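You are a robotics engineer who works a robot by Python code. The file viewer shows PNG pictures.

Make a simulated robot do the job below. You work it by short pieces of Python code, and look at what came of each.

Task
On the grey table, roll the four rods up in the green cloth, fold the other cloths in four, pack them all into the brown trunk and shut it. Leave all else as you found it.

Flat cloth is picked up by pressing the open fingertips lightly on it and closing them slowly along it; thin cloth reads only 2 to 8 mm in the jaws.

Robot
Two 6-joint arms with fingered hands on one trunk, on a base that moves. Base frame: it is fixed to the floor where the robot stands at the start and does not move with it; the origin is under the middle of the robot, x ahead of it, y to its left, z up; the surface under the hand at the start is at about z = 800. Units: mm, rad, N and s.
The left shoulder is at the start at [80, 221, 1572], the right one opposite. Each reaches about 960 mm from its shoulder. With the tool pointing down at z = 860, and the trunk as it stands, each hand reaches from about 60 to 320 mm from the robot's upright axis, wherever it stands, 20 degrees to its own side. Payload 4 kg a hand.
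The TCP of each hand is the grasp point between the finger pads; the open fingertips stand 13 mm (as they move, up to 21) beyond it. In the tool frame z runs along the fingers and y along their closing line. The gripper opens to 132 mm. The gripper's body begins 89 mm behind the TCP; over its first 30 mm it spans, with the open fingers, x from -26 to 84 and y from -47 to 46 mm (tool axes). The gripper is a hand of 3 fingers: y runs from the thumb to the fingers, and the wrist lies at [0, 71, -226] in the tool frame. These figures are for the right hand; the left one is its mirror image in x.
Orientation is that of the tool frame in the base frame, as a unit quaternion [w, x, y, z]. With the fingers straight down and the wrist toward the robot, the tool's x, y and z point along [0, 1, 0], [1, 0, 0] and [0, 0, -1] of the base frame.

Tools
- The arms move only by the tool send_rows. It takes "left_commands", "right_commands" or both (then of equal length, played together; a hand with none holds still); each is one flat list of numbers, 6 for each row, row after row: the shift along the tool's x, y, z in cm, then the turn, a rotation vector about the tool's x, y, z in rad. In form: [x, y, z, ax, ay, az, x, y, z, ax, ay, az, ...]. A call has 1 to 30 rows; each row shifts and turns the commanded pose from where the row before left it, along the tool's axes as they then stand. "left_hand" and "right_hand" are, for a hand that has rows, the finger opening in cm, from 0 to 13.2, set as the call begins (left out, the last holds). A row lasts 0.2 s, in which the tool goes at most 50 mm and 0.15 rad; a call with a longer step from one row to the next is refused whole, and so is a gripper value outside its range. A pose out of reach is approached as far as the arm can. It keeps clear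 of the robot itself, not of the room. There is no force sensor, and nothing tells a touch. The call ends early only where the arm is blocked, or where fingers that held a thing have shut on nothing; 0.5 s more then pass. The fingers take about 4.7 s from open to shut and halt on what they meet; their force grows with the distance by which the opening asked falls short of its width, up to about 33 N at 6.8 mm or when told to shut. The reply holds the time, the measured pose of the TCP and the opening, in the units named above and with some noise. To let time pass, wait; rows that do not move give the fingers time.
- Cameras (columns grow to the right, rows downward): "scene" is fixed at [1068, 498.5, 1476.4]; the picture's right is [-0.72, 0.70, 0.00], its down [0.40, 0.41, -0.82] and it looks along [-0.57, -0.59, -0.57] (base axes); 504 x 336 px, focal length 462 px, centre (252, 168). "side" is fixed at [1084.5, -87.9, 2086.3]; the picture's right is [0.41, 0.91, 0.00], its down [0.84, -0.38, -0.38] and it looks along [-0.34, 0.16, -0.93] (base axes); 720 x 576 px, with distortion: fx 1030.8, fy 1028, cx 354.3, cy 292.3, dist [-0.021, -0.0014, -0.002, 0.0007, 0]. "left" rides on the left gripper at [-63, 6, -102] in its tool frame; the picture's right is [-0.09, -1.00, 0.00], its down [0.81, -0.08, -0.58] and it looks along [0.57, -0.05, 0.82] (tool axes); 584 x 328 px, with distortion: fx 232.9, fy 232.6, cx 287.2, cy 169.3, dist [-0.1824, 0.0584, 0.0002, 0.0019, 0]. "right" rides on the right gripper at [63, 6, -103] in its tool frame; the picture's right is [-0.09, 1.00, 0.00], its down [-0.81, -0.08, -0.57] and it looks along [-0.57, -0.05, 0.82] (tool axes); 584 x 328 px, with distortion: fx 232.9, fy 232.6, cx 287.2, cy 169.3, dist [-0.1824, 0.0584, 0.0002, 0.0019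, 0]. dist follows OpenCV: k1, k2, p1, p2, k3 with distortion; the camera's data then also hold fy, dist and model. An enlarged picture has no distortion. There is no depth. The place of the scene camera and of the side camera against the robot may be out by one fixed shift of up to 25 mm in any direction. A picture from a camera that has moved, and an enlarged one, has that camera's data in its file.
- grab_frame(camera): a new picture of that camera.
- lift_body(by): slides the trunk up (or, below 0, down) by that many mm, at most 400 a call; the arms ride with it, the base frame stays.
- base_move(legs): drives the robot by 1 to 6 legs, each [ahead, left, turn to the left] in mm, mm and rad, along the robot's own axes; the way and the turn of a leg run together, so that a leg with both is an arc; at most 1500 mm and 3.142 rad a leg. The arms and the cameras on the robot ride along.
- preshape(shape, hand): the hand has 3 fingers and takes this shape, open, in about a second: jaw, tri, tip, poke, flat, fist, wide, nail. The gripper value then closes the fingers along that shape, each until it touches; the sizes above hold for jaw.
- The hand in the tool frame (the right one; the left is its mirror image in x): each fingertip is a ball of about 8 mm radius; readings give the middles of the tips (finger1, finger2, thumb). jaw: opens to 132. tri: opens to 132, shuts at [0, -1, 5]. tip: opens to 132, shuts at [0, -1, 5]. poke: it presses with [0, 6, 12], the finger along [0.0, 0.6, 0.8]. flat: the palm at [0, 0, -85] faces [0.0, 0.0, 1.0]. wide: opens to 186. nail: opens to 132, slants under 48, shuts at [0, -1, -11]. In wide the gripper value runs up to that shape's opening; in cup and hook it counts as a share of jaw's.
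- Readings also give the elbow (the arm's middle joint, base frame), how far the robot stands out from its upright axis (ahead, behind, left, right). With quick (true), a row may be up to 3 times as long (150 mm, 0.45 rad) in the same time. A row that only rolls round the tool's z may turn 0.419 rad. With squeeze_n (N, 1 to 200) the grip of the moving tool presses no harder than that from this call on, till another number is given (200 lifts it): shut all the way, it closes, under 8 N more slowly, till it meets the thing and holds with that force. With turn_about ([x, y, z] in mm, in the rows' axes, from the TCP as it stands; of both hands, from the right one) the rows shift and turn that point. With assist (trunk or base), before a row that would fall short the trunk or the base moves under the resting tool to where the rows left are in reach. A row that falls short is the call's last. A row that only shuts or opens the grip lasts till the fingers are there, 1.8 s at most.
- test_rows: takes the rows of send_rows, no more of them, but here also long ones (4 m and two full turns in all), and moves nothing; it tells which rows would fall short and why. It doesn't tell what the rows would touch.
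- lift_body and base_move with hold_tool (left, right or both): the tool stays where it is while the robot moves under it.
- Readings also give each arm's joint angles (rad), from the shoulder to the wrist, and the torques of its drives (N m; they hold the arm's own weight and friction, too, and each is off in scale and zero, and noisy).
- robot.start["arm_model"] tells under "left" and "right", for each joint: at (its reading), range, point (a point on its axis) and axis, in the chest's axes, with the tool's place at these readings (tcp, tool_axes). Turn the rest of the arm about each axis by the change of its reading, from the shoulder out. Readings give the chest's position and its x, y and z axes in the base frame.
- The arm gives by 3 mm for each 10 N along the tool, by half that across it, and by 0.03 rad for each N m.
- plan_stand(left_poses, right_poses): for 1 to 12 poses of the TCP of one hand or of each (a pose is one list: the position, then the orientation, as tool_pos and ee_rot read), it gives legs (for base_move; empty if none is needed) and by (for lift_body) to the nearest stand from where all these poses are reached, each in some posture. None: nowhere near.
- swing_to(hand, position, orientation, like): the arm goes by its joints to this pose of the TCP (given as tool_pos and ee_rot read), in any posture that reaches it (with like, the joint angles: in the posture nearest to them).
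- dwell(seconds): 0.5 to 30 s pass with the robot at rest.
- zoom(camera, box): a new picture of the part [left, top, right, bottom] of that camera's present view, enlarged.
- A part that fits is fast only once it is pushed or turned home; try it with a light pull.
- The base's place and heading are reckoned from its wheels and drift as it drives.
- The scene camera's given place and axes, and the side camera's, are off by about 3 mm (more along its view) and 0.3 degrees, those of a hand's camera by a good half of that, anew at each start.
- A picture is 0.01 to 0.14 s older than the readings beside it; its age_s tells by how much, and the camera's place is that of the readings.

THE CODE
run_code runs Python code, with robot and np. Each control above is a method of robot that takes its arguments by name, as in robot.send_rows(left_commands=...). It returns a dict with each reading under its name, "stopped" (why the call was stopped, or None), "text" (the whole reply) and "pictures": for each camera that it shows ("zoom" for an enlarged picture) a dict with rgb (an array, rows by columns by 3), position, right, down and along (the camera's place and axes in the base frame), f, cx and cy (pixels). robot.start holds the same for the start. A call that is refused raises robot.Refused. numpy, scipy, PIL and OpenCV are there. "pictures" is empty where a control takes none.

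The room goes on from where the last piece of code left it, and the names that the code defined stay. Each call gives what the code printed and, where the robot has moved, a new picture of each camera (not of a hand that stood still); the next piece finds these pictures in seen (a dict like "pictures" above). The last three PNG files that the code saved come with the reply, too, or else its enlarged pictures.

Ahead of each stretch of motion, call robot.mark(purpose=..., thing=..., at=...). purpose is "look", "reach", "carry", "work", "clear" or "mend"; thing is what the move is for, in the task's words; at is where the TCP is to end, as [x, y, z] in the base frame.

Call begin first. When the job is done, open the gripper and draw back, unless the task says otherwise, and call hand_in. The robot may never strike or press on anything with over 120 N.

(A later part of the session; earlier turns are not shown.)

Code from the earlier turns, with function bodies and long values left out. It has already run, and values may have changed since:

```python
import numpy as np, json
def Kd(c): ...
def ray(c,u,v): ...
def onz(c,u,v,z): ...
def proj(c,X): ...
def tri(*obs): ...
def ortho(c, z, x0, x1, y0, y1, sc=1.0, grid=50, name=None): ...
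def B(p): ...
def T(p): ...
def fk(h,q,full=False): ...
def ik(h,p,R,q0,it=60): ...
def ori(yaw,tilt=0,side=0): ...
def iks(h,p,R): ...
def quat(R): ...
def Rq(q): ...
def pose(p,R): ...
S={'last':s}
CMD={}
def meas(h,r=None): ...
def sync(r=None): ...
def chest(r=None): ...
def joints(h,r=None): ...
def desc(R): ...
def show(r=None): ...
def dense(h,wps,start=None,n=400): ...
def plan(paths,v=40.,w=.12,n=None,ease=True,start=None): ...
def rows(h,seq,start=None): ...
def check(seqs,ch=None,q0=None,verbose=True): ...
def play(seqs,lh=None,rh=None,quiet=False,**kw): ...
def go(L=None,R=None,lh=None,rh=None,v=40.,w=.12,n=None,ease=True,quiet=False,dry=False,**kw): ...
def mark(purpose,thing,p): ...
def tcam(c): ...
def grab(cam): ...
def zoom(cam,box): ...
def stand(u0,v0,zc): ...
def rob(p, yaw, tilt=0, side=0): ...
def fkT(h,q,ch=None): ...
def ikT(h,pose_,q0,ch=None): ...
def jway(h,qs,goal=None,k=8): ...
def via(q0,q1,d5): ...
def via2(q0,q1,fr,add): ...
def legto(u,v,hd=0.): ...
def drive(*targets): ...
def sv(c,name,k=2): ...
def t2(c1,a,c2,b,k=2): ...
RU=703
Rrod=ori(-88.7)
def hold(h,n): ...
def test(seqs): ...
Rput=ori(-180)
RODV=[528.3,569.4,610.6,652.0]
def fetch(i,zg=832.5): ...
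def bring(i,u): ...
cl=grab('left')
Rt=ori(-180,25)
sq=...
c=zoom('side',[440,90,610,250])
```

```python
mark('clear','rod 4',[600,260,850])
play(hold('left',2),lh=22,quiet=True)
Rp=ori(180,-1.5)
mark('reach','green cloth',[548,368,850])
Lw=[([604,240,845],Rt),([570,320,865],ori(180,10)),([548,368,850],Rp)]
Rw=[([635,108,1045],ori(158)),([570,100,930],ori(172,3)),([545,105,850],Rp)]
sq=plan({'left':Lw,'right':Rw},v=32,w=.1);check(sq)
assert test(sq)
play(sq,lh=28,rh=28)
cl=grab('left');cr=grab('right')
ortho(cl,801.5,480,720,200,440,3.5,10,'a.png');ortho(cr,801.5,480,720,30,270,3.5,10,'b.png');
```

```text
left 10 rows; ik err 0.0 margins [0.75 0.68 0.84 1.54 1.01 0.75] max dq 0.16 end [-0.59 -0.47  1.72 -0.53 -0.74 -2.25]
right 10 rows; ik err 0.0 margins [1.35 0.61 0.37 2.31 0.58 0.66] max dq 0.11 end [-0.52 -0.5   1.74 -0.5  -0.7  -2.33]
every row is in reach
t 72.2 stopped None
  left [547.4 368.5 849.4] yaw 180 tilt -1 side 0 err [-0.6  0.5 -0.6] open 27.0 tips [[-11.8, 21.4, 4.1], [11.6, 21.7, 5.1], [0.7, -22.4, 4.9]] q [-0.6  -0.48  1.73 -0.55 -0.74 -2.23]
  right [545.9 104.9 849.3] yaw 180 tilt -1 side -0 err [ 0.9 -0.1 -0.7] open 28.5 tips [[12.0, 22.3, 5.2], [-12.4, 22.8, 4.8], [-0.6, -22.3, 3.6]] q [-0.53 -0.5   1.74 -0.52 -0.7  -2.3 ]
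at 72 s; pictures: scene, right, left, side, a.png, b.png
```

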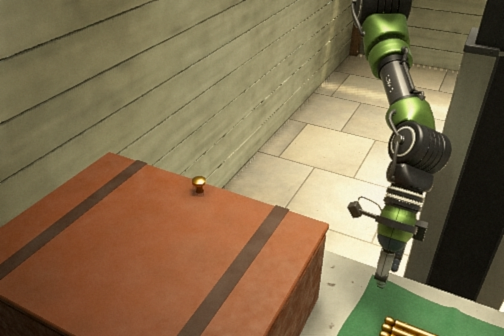

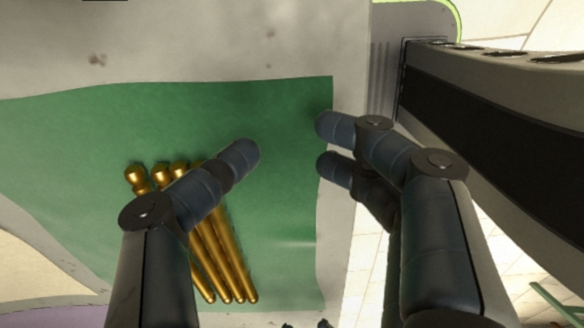

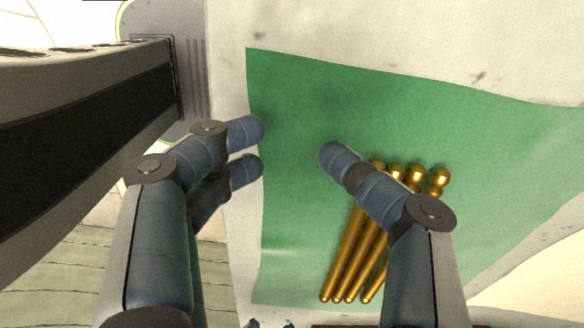

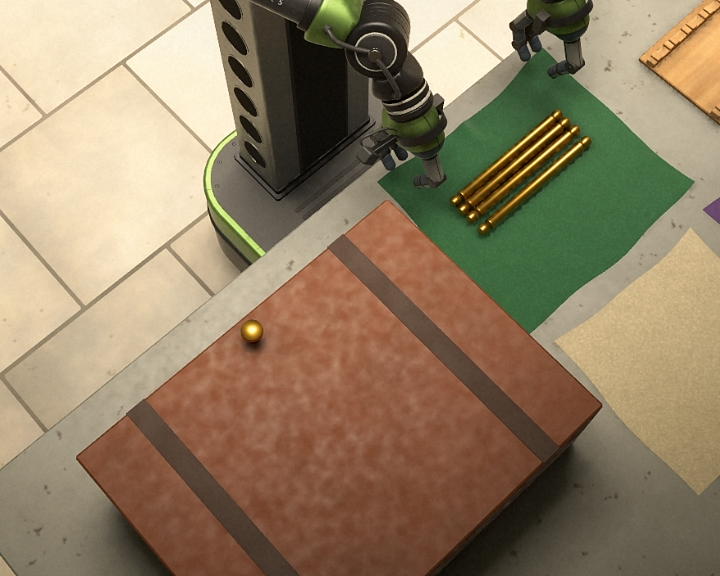

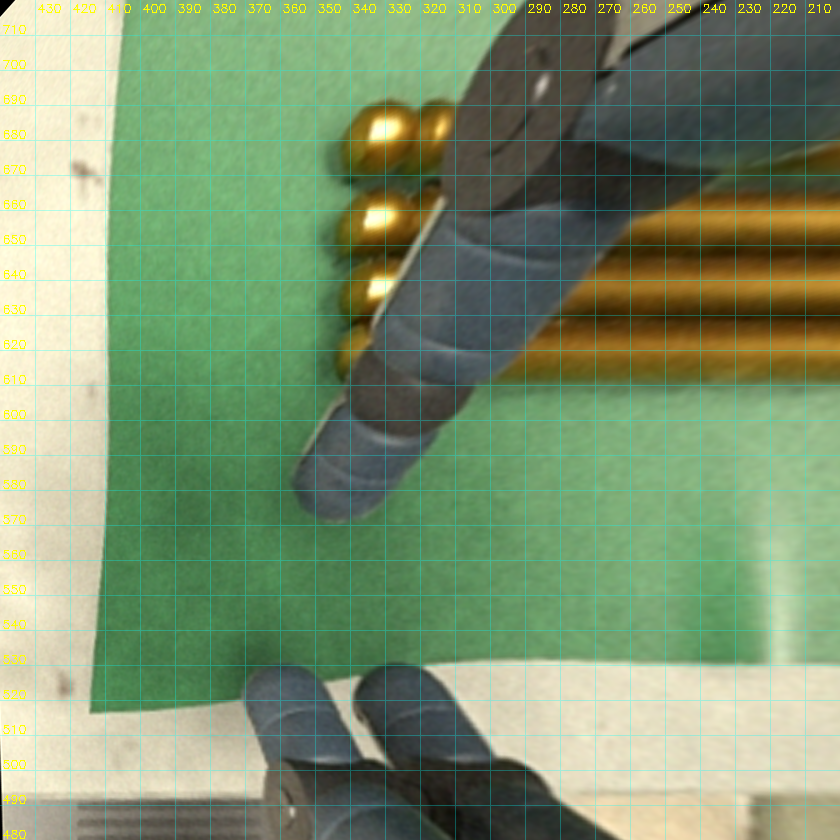

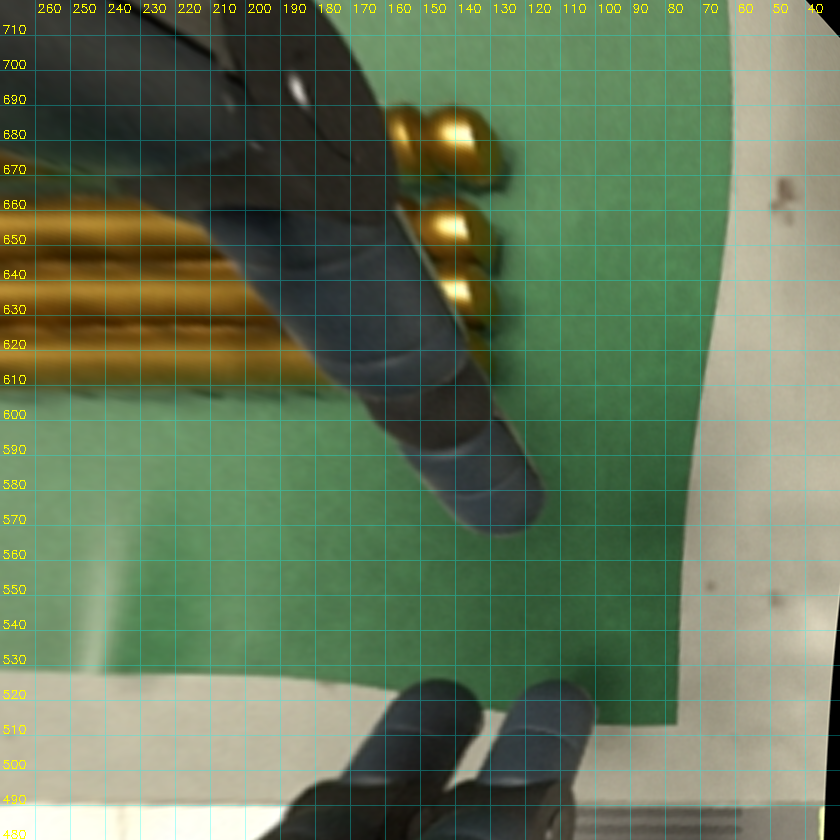

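```python
go(L=[([548,372,812.3],Rp)],R=[([542,115,812.3],Rp)],v=10)
print(S['last']['left_joint torques'],S['last']['right_joint torques'])
mark('work','green cloth',[562,372,812])
def slide(d,n,extra=2):
    return {h:[(CMD[h][0]+np.array(dd,float)*min(1,(k+1)/n),CMD[h][1]) for k in range(n+extra)] for h,dd in d.items()}
play(slide({'left':[13,0,0],'right':[13,0,0]},5),lh=0,rh=0,squeeze_n=25)
```

```text
t 74.0 stopped None
  left [548.6 372.3 814.8] yaw 180 tilt -1 side -0 err [0.6 0.3 2.5] open 28.2 tips [[-11.8, 21.4, 4.1], [11.6, 21.7, 5.1], [0.1, -21.5, 5.0]] q [-0.58 -0.44  1.59 -0.61 -0.64 -2.16]
  right [543.7 114.8 814.6] yaw 180 tilt -1 side -0 err [ 1.7 -0.2  2.3] open 29.0 tips [[12.0, 22.3, 5.2], [-12.4, 22.8, 4.8], [-0.3, -22.4, 3.8]] q [-0.59 -0.45  1.6  -0.63 -0.65 -2.13]
[0.96, -4.52, 1.0, 5.67, 0.67, -0.07, 0.25] [-1.35, -1.7, 1.0, 6.57, 0.35, 0.26, 0.48]
t 76.1 stopped None
  left [561.  372.  814.5] yaw 180 tilt -1 side 0 err [0.  0.  2.2] open 0.0 tips [[-11.3, 5.2, 5.0], [12.1, 2.3, 4.7], [0.3, -7.7, 2.8]] q [-0.54 -0.42  1.57 -0.57 -0.63 -2.23]
  right [555.8 115.5 815. ] yaw 180 tilt -1 side -0 err [0.8 0.5 2.7] open 0.0 tips [[11.7, 4.0, 5.5], [-12.0, 6.5, 4.6], [-0.2, -8.7, 3.4]] q [-0.55 -0.43  1.58 -0.59 -0.64 -2.2 ]
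at 76 s; pictures: scene, right, left, side
```

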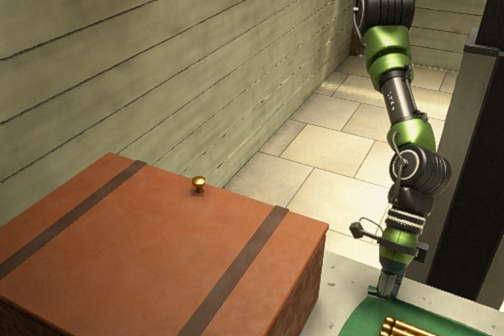

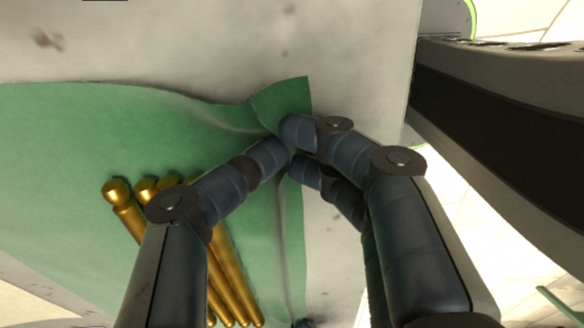

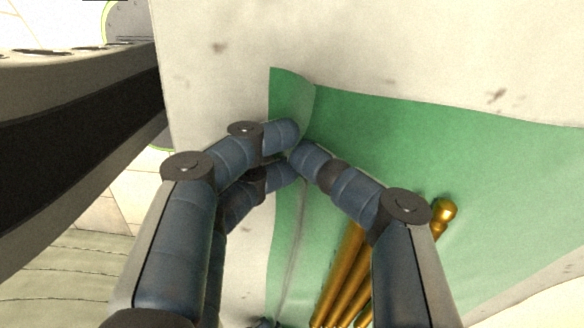

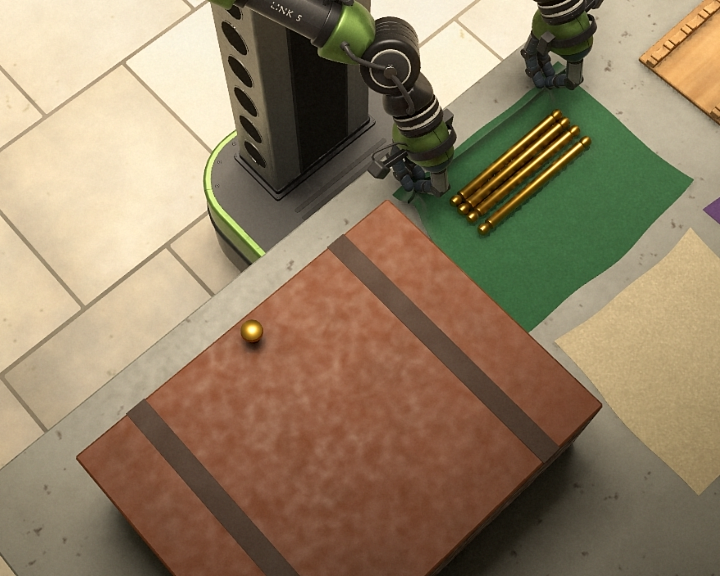

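```python
sv(zoom('left',[220,50,380,220]),'a.png');sv(zoom('right',[210,50,370,220]),'b.png');sv(zoom('side',[370,40,640,260]),'c.png',1.6)
```

```text
at 77 s; pictures: a.png, b.png, c.png
```

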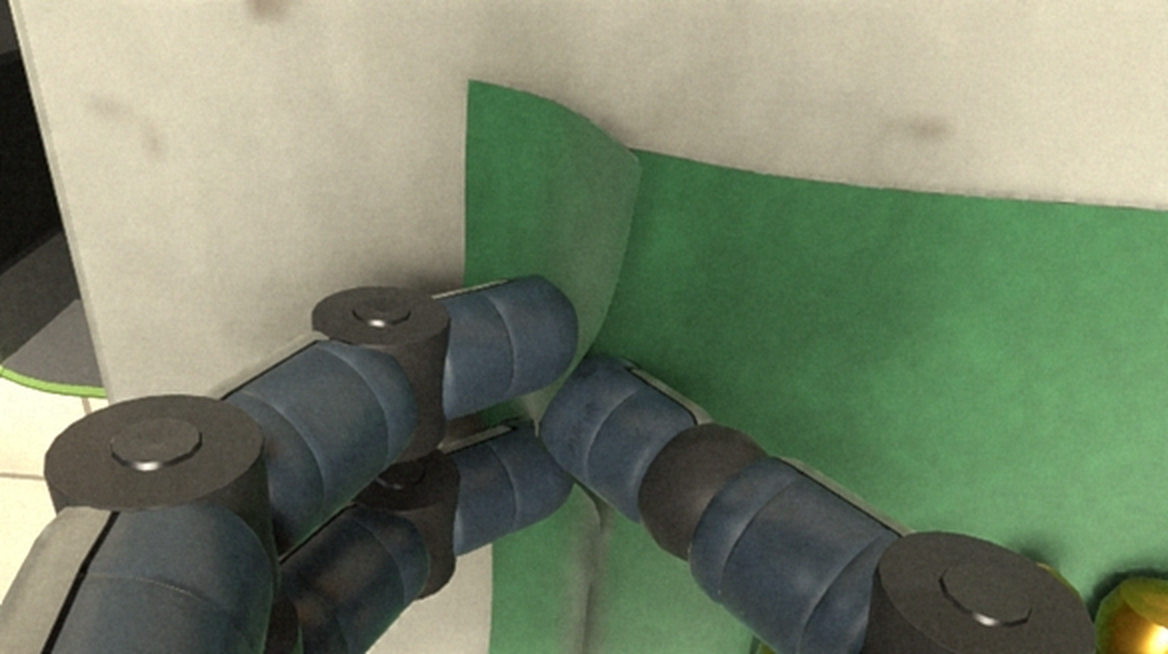

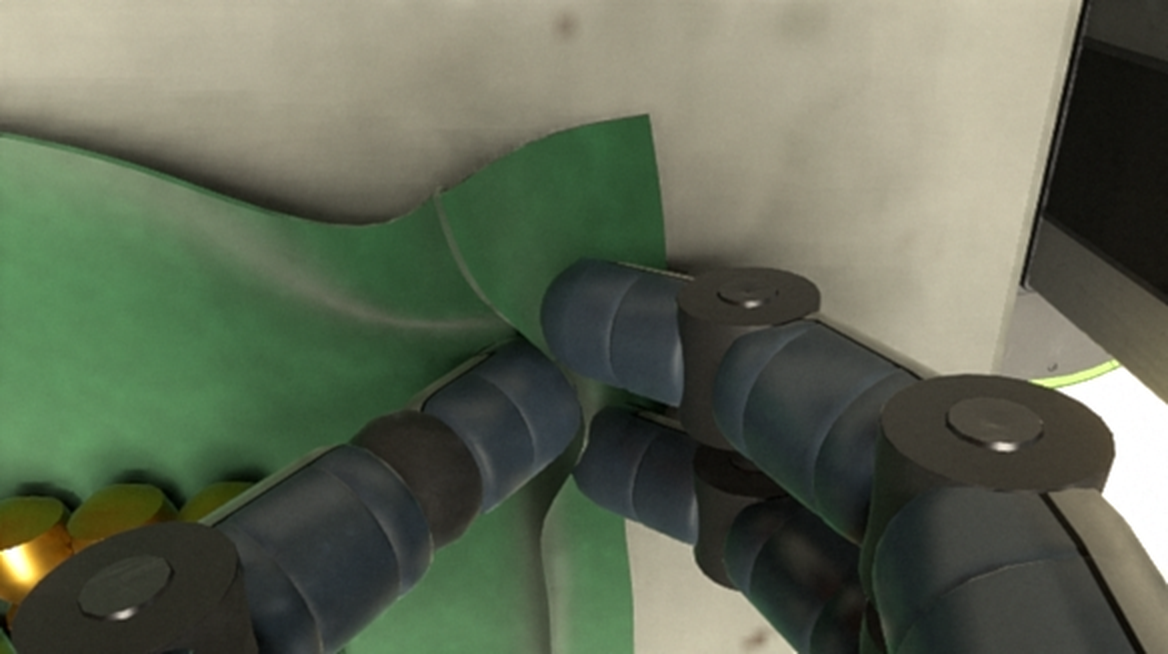

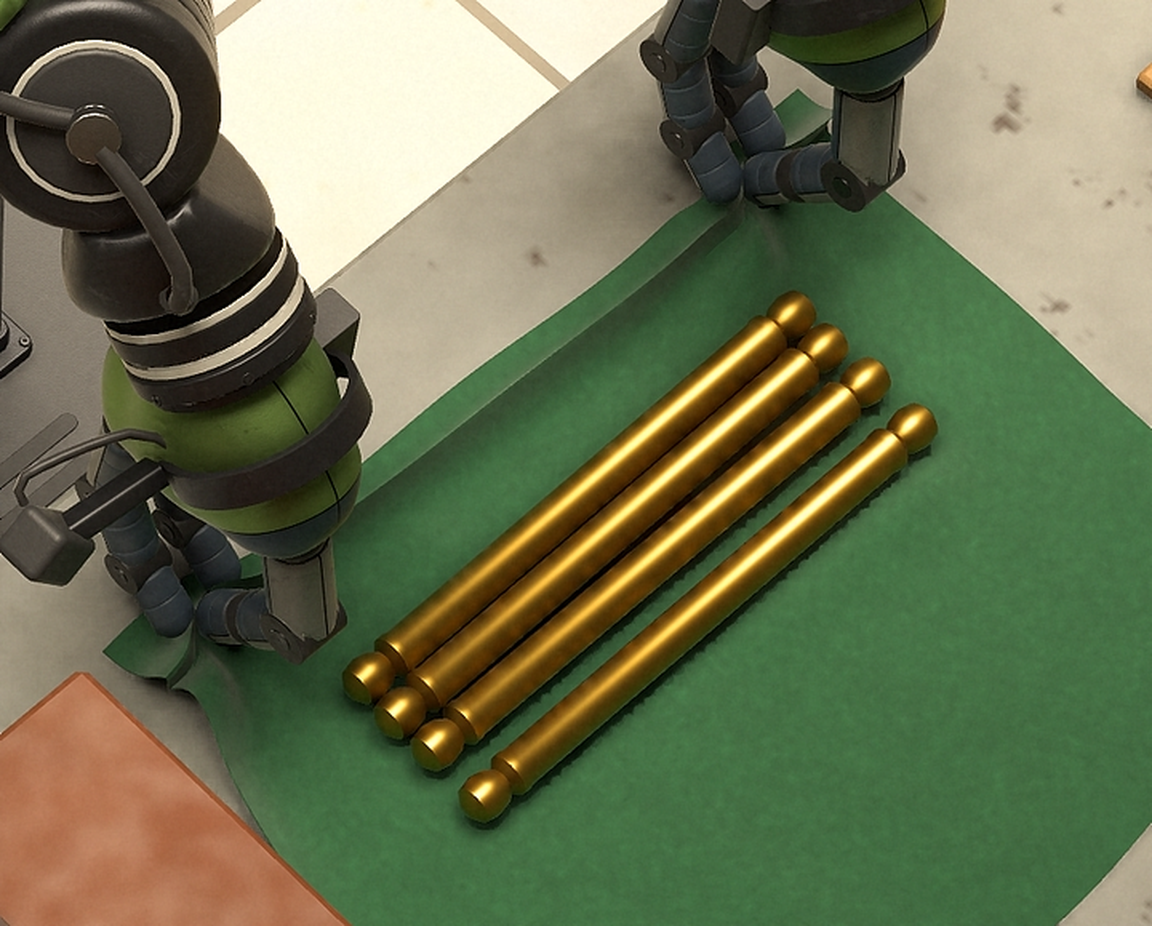

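```python
mark('work','green cloth',[660,372,832])
def both(pts,vl,vr,du=0):
    L=[([p[0],vl,p[1]],ori(180,p[2] if len(p)>2 else -1.5)) for p in pts];R=[([p[0]+du,vr,p[1]],ori(180,p[2] if len(p)>2 else -1.5)) for p in pts];return dict(L=L,R=R)
go(**both([(566,828),(578,846),(600,860)],371,116,-3),v=12)
sv(zoom('side',[370,40,640,260]),'c.png',1.6)
```

```text
t 79.3 stopped None
  left [599.3 371.6 859. ] yaw 180 tilt -1 side 0 err [-0.7  0.6 -1. ] open 0.0 tips [[-12.2, 4.3, 4.4], [12.1, 2.3, 4.7], [-0.3, -7.0, 3.9]] q [-0.45 -0.39  1.7  -0.42 -0.73 -2.47]
  right [597.4 116.3 860.3] yaw 180 tilt -1 side -0 err [0.4 0.3 0.3] open 0.0 tips [[11.9, 5.7, 5.1], [-12.0, 4.8, 5.1], [0.3, -7.7, 2.6]] q [-0.45 -0.39  1.71 -0.42 -0.74 -2.46]
at 80 s; pictures: scene, right, left, side, c.png
```

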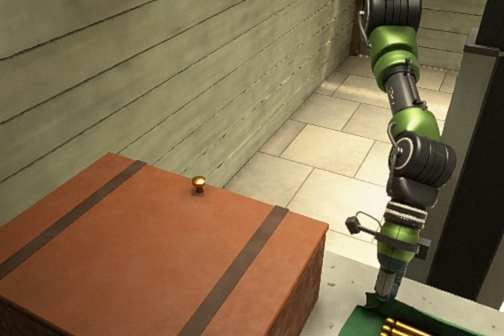

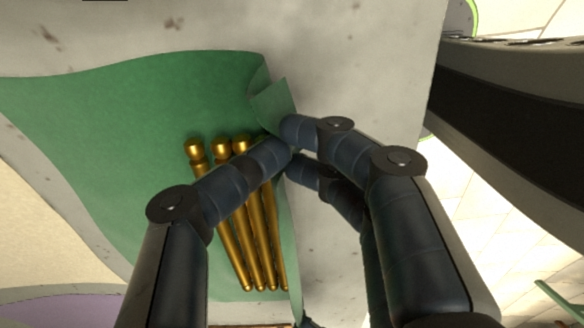

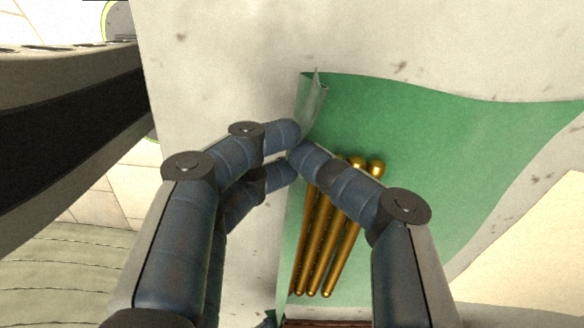

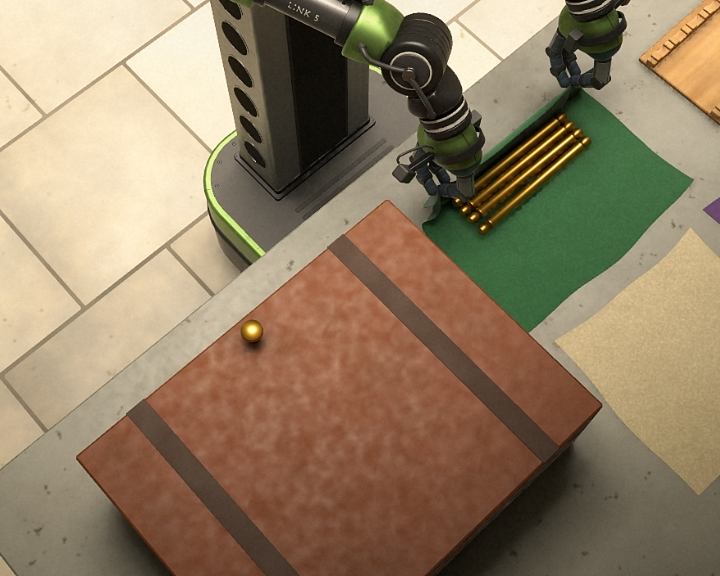

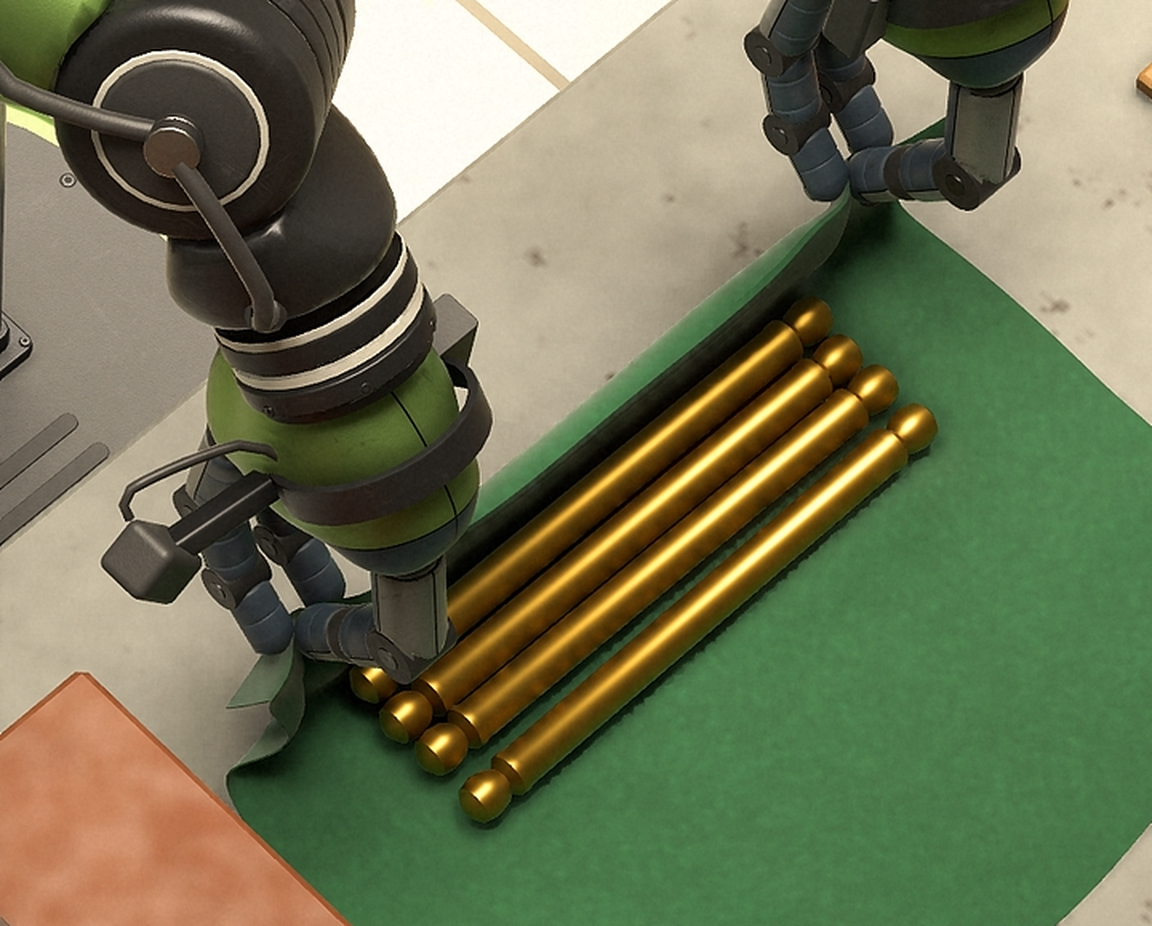

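```python
go(**both([(628,856),(648,843),(659,831)],371,116,2),v=12)
sv(zoom('side',[400,60,670,280]),'c.png',1.6)
```

```text
t 85.8 stopped None
  left [659.2 371.3 830.3] yaw 180 tilt -2 side 0 err [ 0.2  0.3 -0.7] open 0.0 tips [[-12.2, 4.3, 4.4], [12.1, 2.3, 4.7], [-0.3, -7.0, 3.9]] q [-0.35 -0.22  1.48 -0.36 -0.65 -2.58]
  right [662.5 115.8 831.1] yaw 180 tilt -1 side -0 err [ 1.5 -0.2  0.1] open 0.0 tips [[11.9, 5.7, 5.1], [-12.0, 4.8, 5.1], [0.3, -7.7, 2.6]] q [-0.35 -0.22  1.48 -0.36 -0.65 -2.58]
at 87 s; pictures: scene, right, left, side, c.png
```

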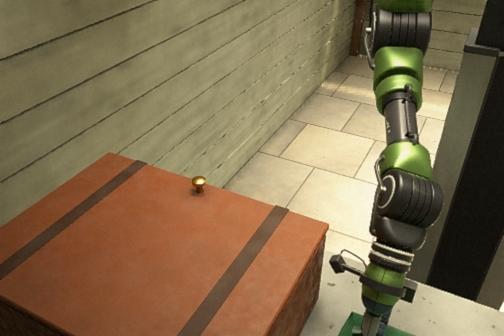

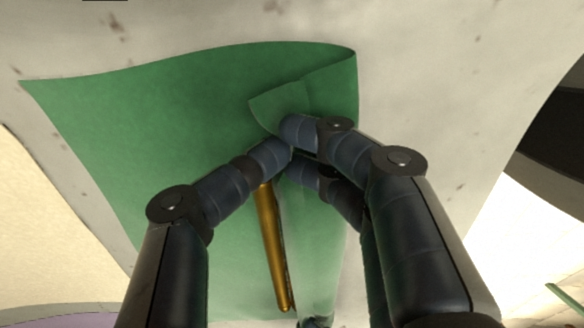

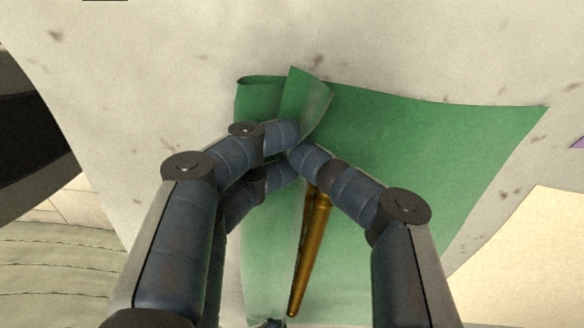

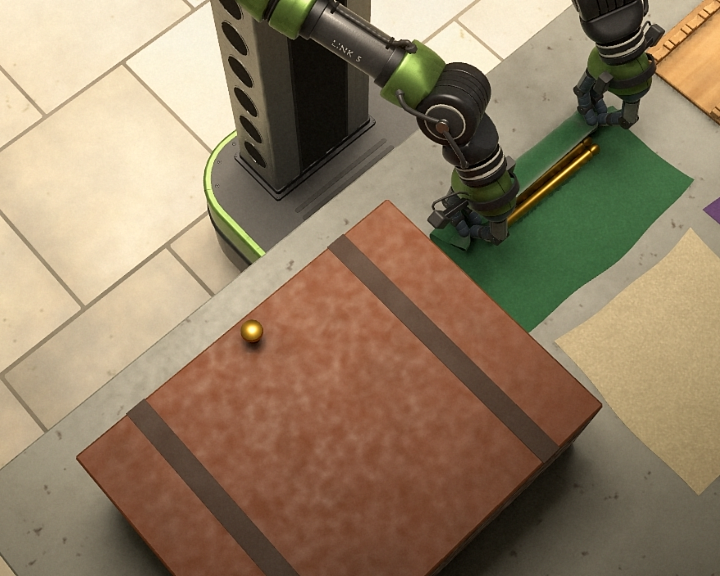

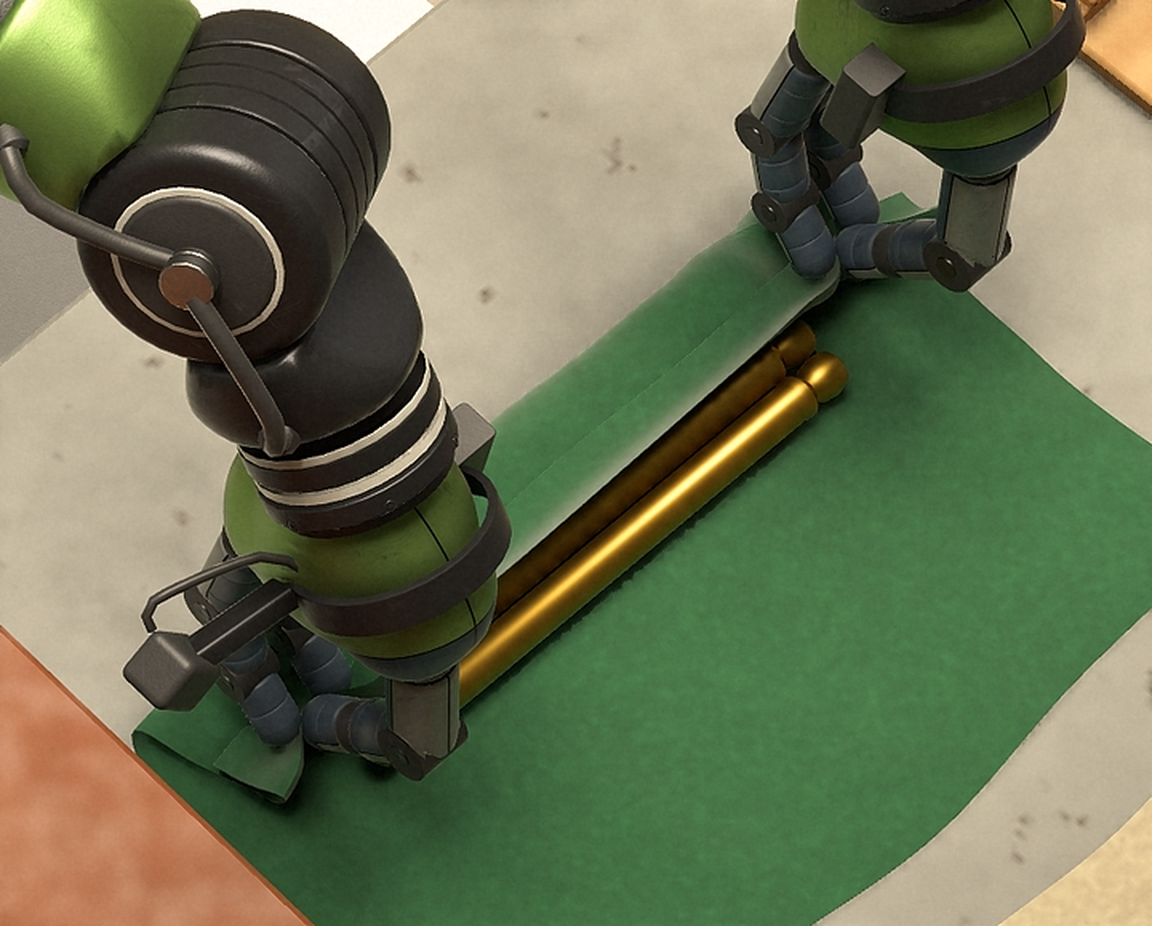

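```python
cs=grab('side');cl=grab('left');cr=grab('right')
zs=zoom('side',[400,60,700,330])
ortho(zs,812,560,840,40,440,2.6,10,'a.png');ortho(cl,812,560,840,200,440,3,10,'b.png');ortho(cr,812,560,840,40,280,3,10,'c.png');
```

```text
at 92 s; pictures: a.png, b.png, c.png
```

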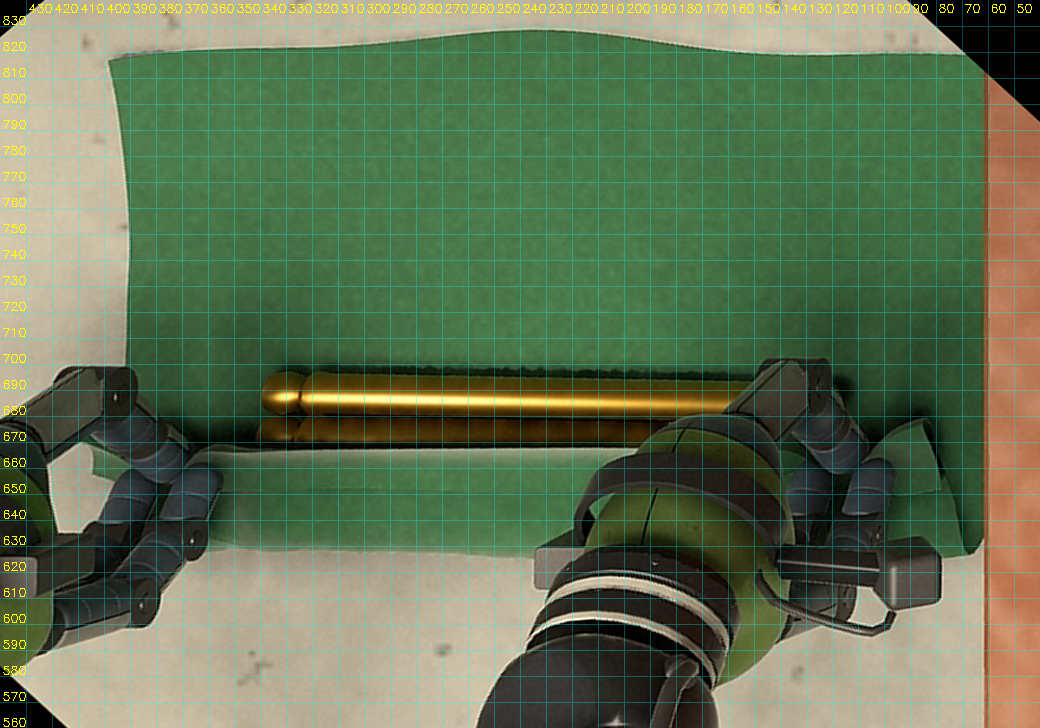

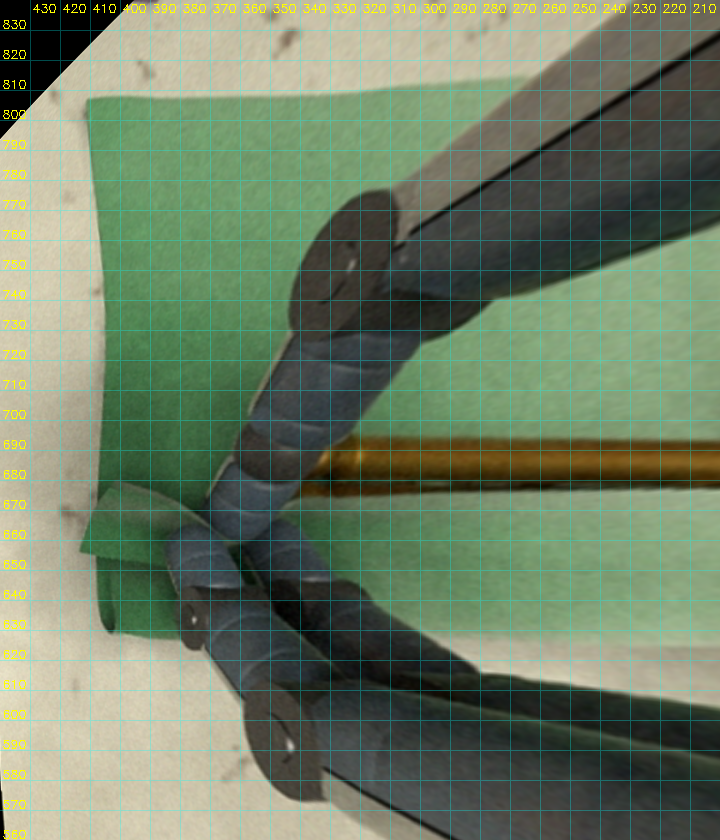

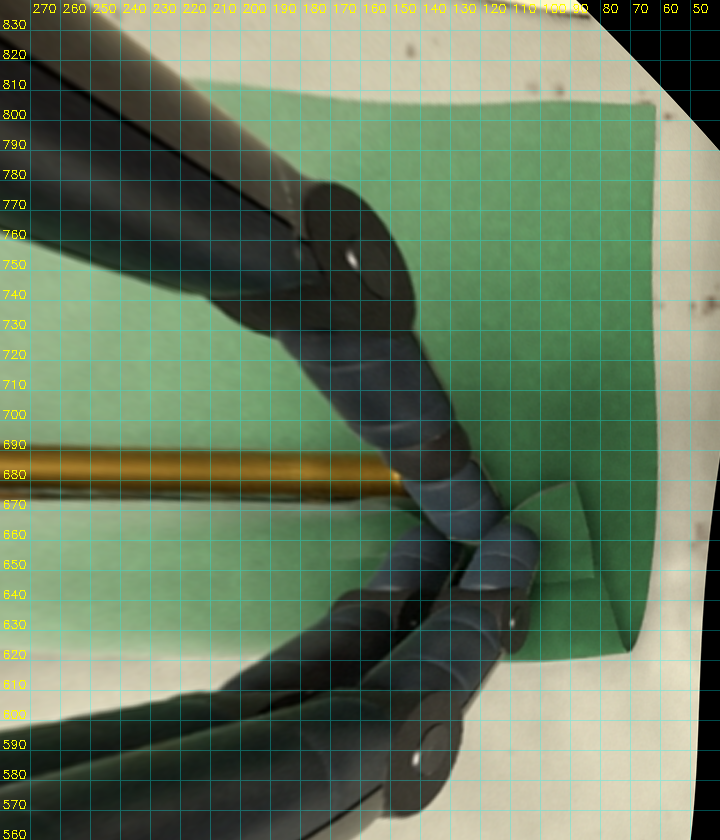

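```python
mark('clear','green cloth',[705,371,860])
sq=plan({'left':[([675,371,831],Rp),([700,371,836],Rp),([715,368,862],Rp)],'right':[([677,116,831],Rp),([702,116,836],Rp),([717,116,862],Rp)]},v=9)
play(sq,lh=28,rh=28)
zs=zoom('side',[400,60,700,330]);sv(zs,'a.png',1.6)
```

```text
t 95.3 stopped None
  left [713.9 368.5 860.8] yaw 180 tilt -2 side 0 err [-1.1  0.5 -1.2] open 28.8 tips [[-12.0, 21.2, 4.8], [11.7, 22.1, 5.3], [-0.1, -23.1, 3.6]] q [-0.3  -0.11  1.48 -0.28 -0.74 -2.7 ]
  right [717.8 115.8 861.7] yaw 180 tilt -1 side -0 err [ 0.8 -0.2 -0.3] open 28.2 tips [[11.9, 22.0, 4.7], [-12.0, 21.5, 5.3], [-0.5, -22.8, 3.5]] q [-0.29 -0.11  1.48 -0.27 -0.74 -2.71]
at 95 s; pictures: scene, right, left, side, a.png
```

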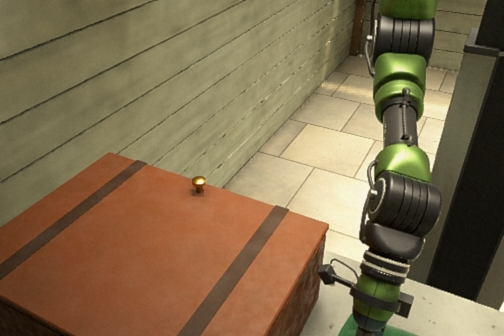

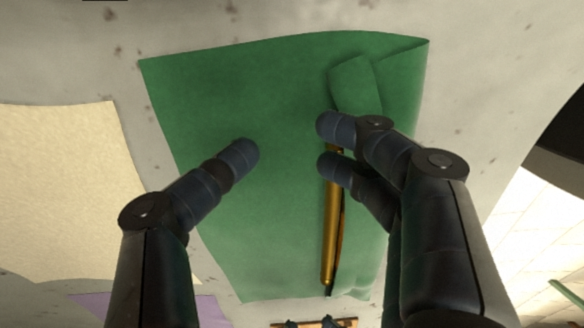

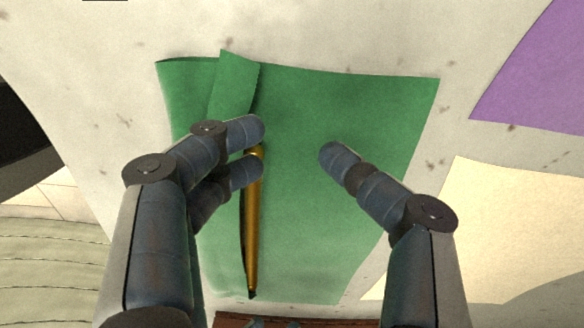

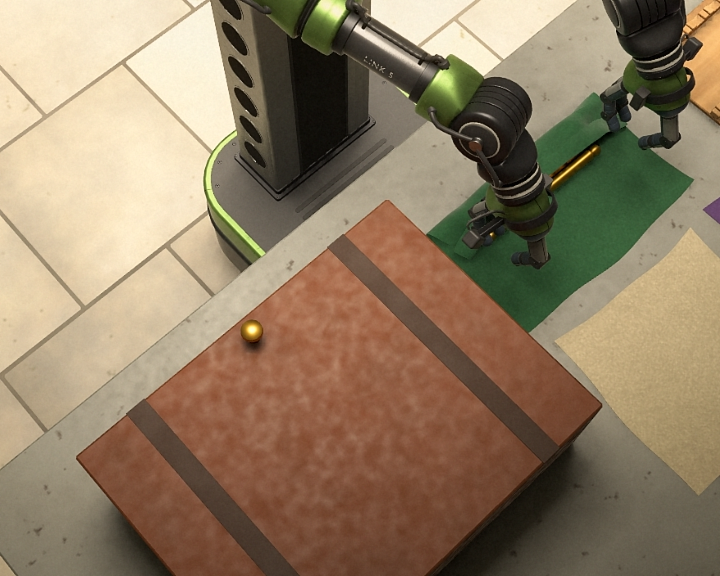

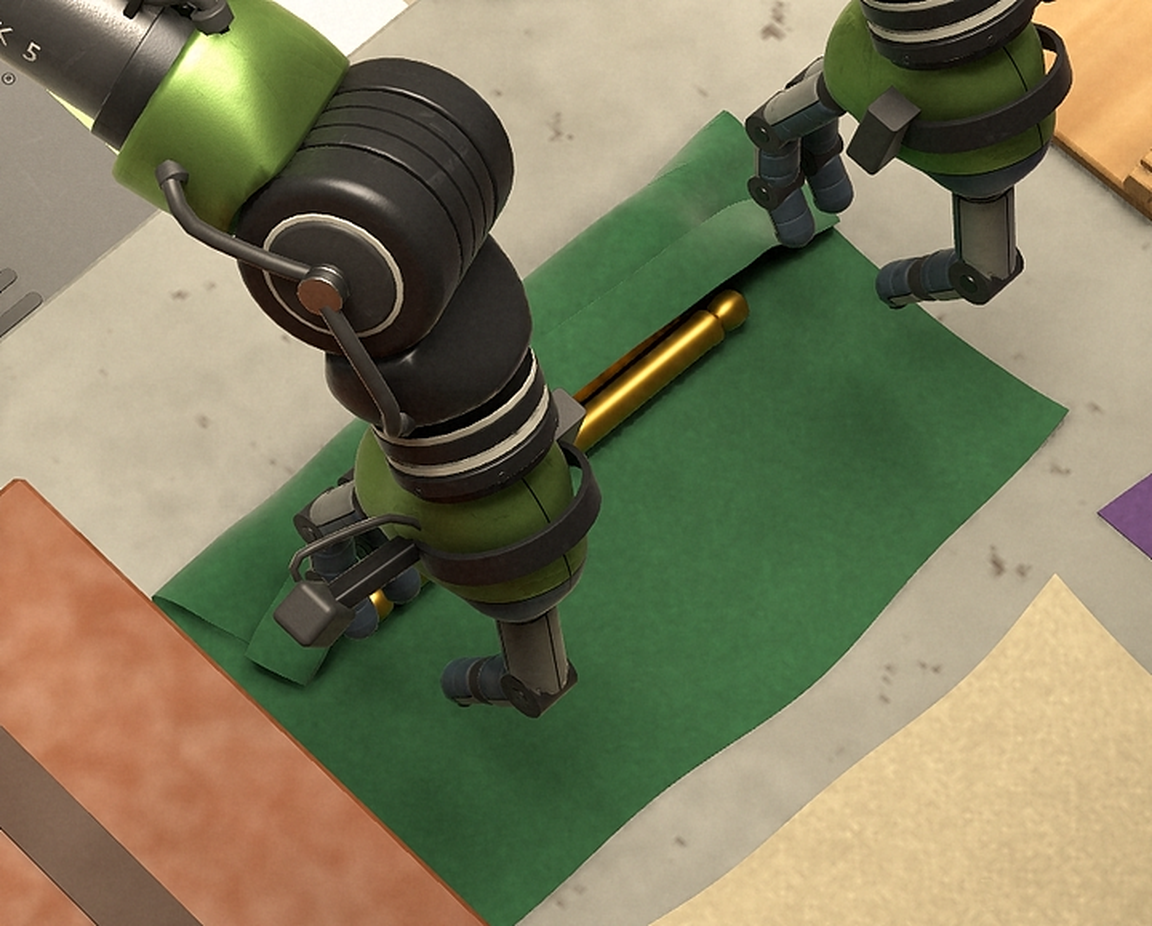

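```python
mark('reach','green cloth',[652,322,831])
R0t=ori(180,0)
go(L=[([652,322,850],R0t)],R=[([650,152,850],R0t)],lh=3,rh=3,v=18)
cl=grab('left');cr=grab('right')
zl_=zoom('left',[200,60,400,328]);zr_=zoom('right',[184,60,384,328])
ortho(zl_,820,600,730,150,400,4.4,10,'b.png');ortho(zr_,820,600,730,70,320,4.4,10,'c.png');
```

```text
t 97.2 stopped None
  left [651.2 322.4 848.9] yaw 180 tilt -0 side -0 err [-0.8  0.4 -1.1] open 2.5 tips [[-11.6, 10.0, 5.1], [10.9, 8.9, 5.0], [0.2, -11.7, 3.4]] q [-0.54 -0.21  1.53 -0.49 -0.76 -2.35]
  right [651.6 151.8 849.5] yaw 180 tilt -0 side -0 err [ 1.6 -0.2 -0.5] open 3.2 tips [[11.9, 9.5, 4.6], [-12.2, 8.6, 5.0], [-0.1, -10.3, 3.8]] q [-0.49 -0.23  1.55 -0.48 -0.74 -2.39]
at 97 s; pictures: scene, right, left, side, b.png, c.png
```

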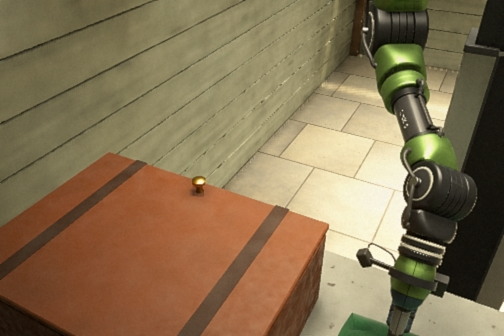

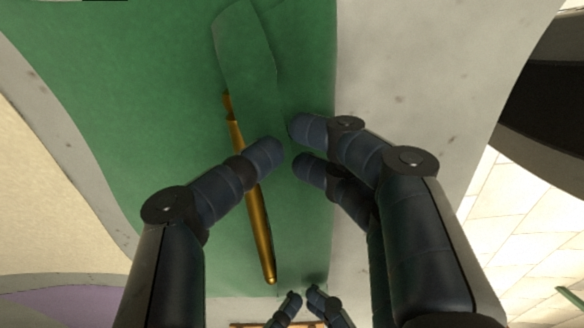

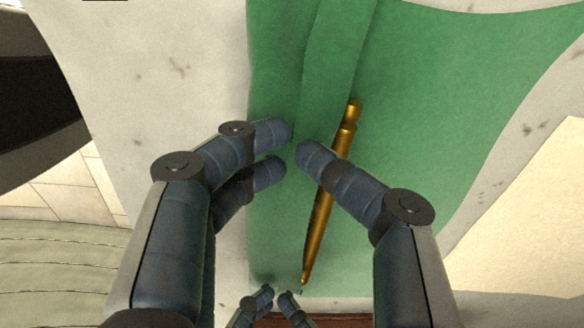

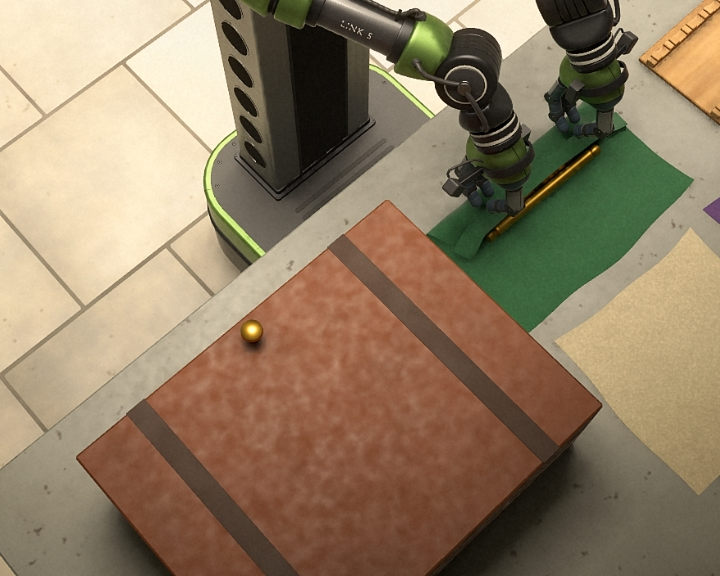

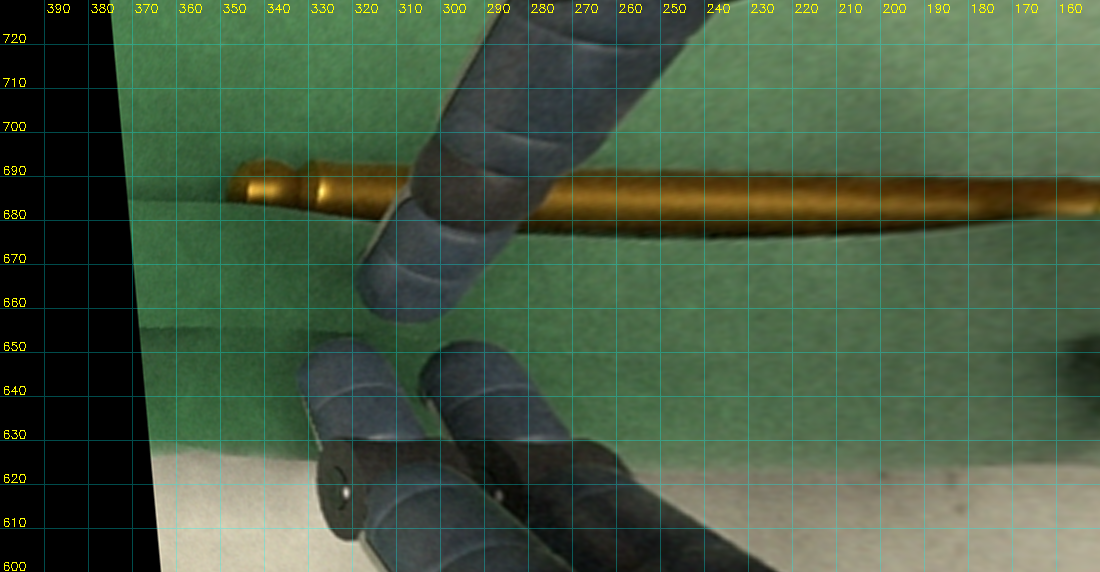

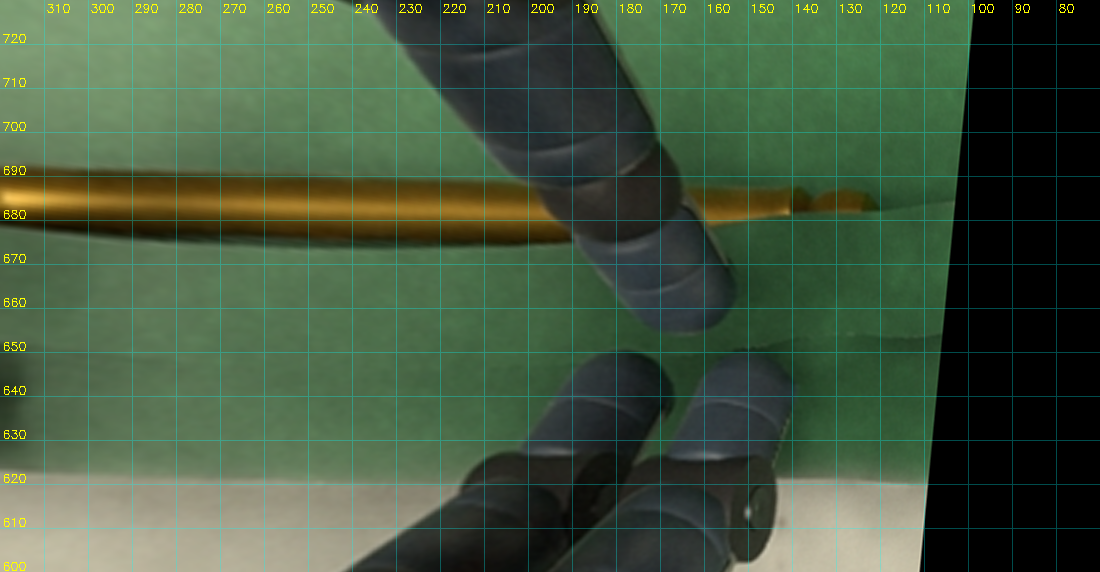

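```python
go(L=[([648.5,322,831],R0t)],R=[([645.5,152,831],R0t)],v=8)
mark('work','green cloth',[670,322,826])
play(slide({'left':[12.5,1,0],'right':[12.5,-1,0]},4,1),lh=28,rh=28)
zs=zoom('side',[400,60,700,330]);sv(zs,'a.png',1.6)
```

```text
t 98.5 stopped None
  left [647.9 322.5 831.8] yaw 180 tilt -0 side -0 err [-0.6  0.5  0.8] open 2.5 tips [[-11.6, 10.0, 5.1], [10.9, 8.9, 5.0], [0.2, -11.7, 3.4]] q [-0.54 -0.2   1.47 -0.52 -0.71 -2.3 ]
  right [647.2 151.6 832. ] yaw 180 tilt -0 side -0 err [ 1.7 -0.4  1. ] open 3.5 tips [[11.9, 9.5, 4.6], [-12.2, 8.6, 5.0], [-0.6, -9.6, 3.9]] q [-0.5  -0.22  1.48 -0.51 -0.7  -2.34]
t 100.5 stopped None
  left [660.1 323.7 831.4] yaw 180 tilt 0 side -0 err [-0.9  0.7  0.4] open 28.8 tips [[-11.9, 22.0, 5.1], [12.3, 22.0, 5.4], [0.3, -23.2, 4.1]] q [-0.52 -0.18  1.44 -0.51 -0.7  -2.33]
  right [658.9 151.  830.8] yaw 180 tilt -0 side -0 err [ 0.9 -0.  -0.2] open 17.5 tips [[12.8, 6.1, 0.8], [-11.8, 6.7, 1.8], [0.3, -10.2, -1.6]] q [-0.48 -0.2   1.46 -0.49 -0.69 -2.37]
at 101 s; pictures: scene, right, left, side, a.png
```

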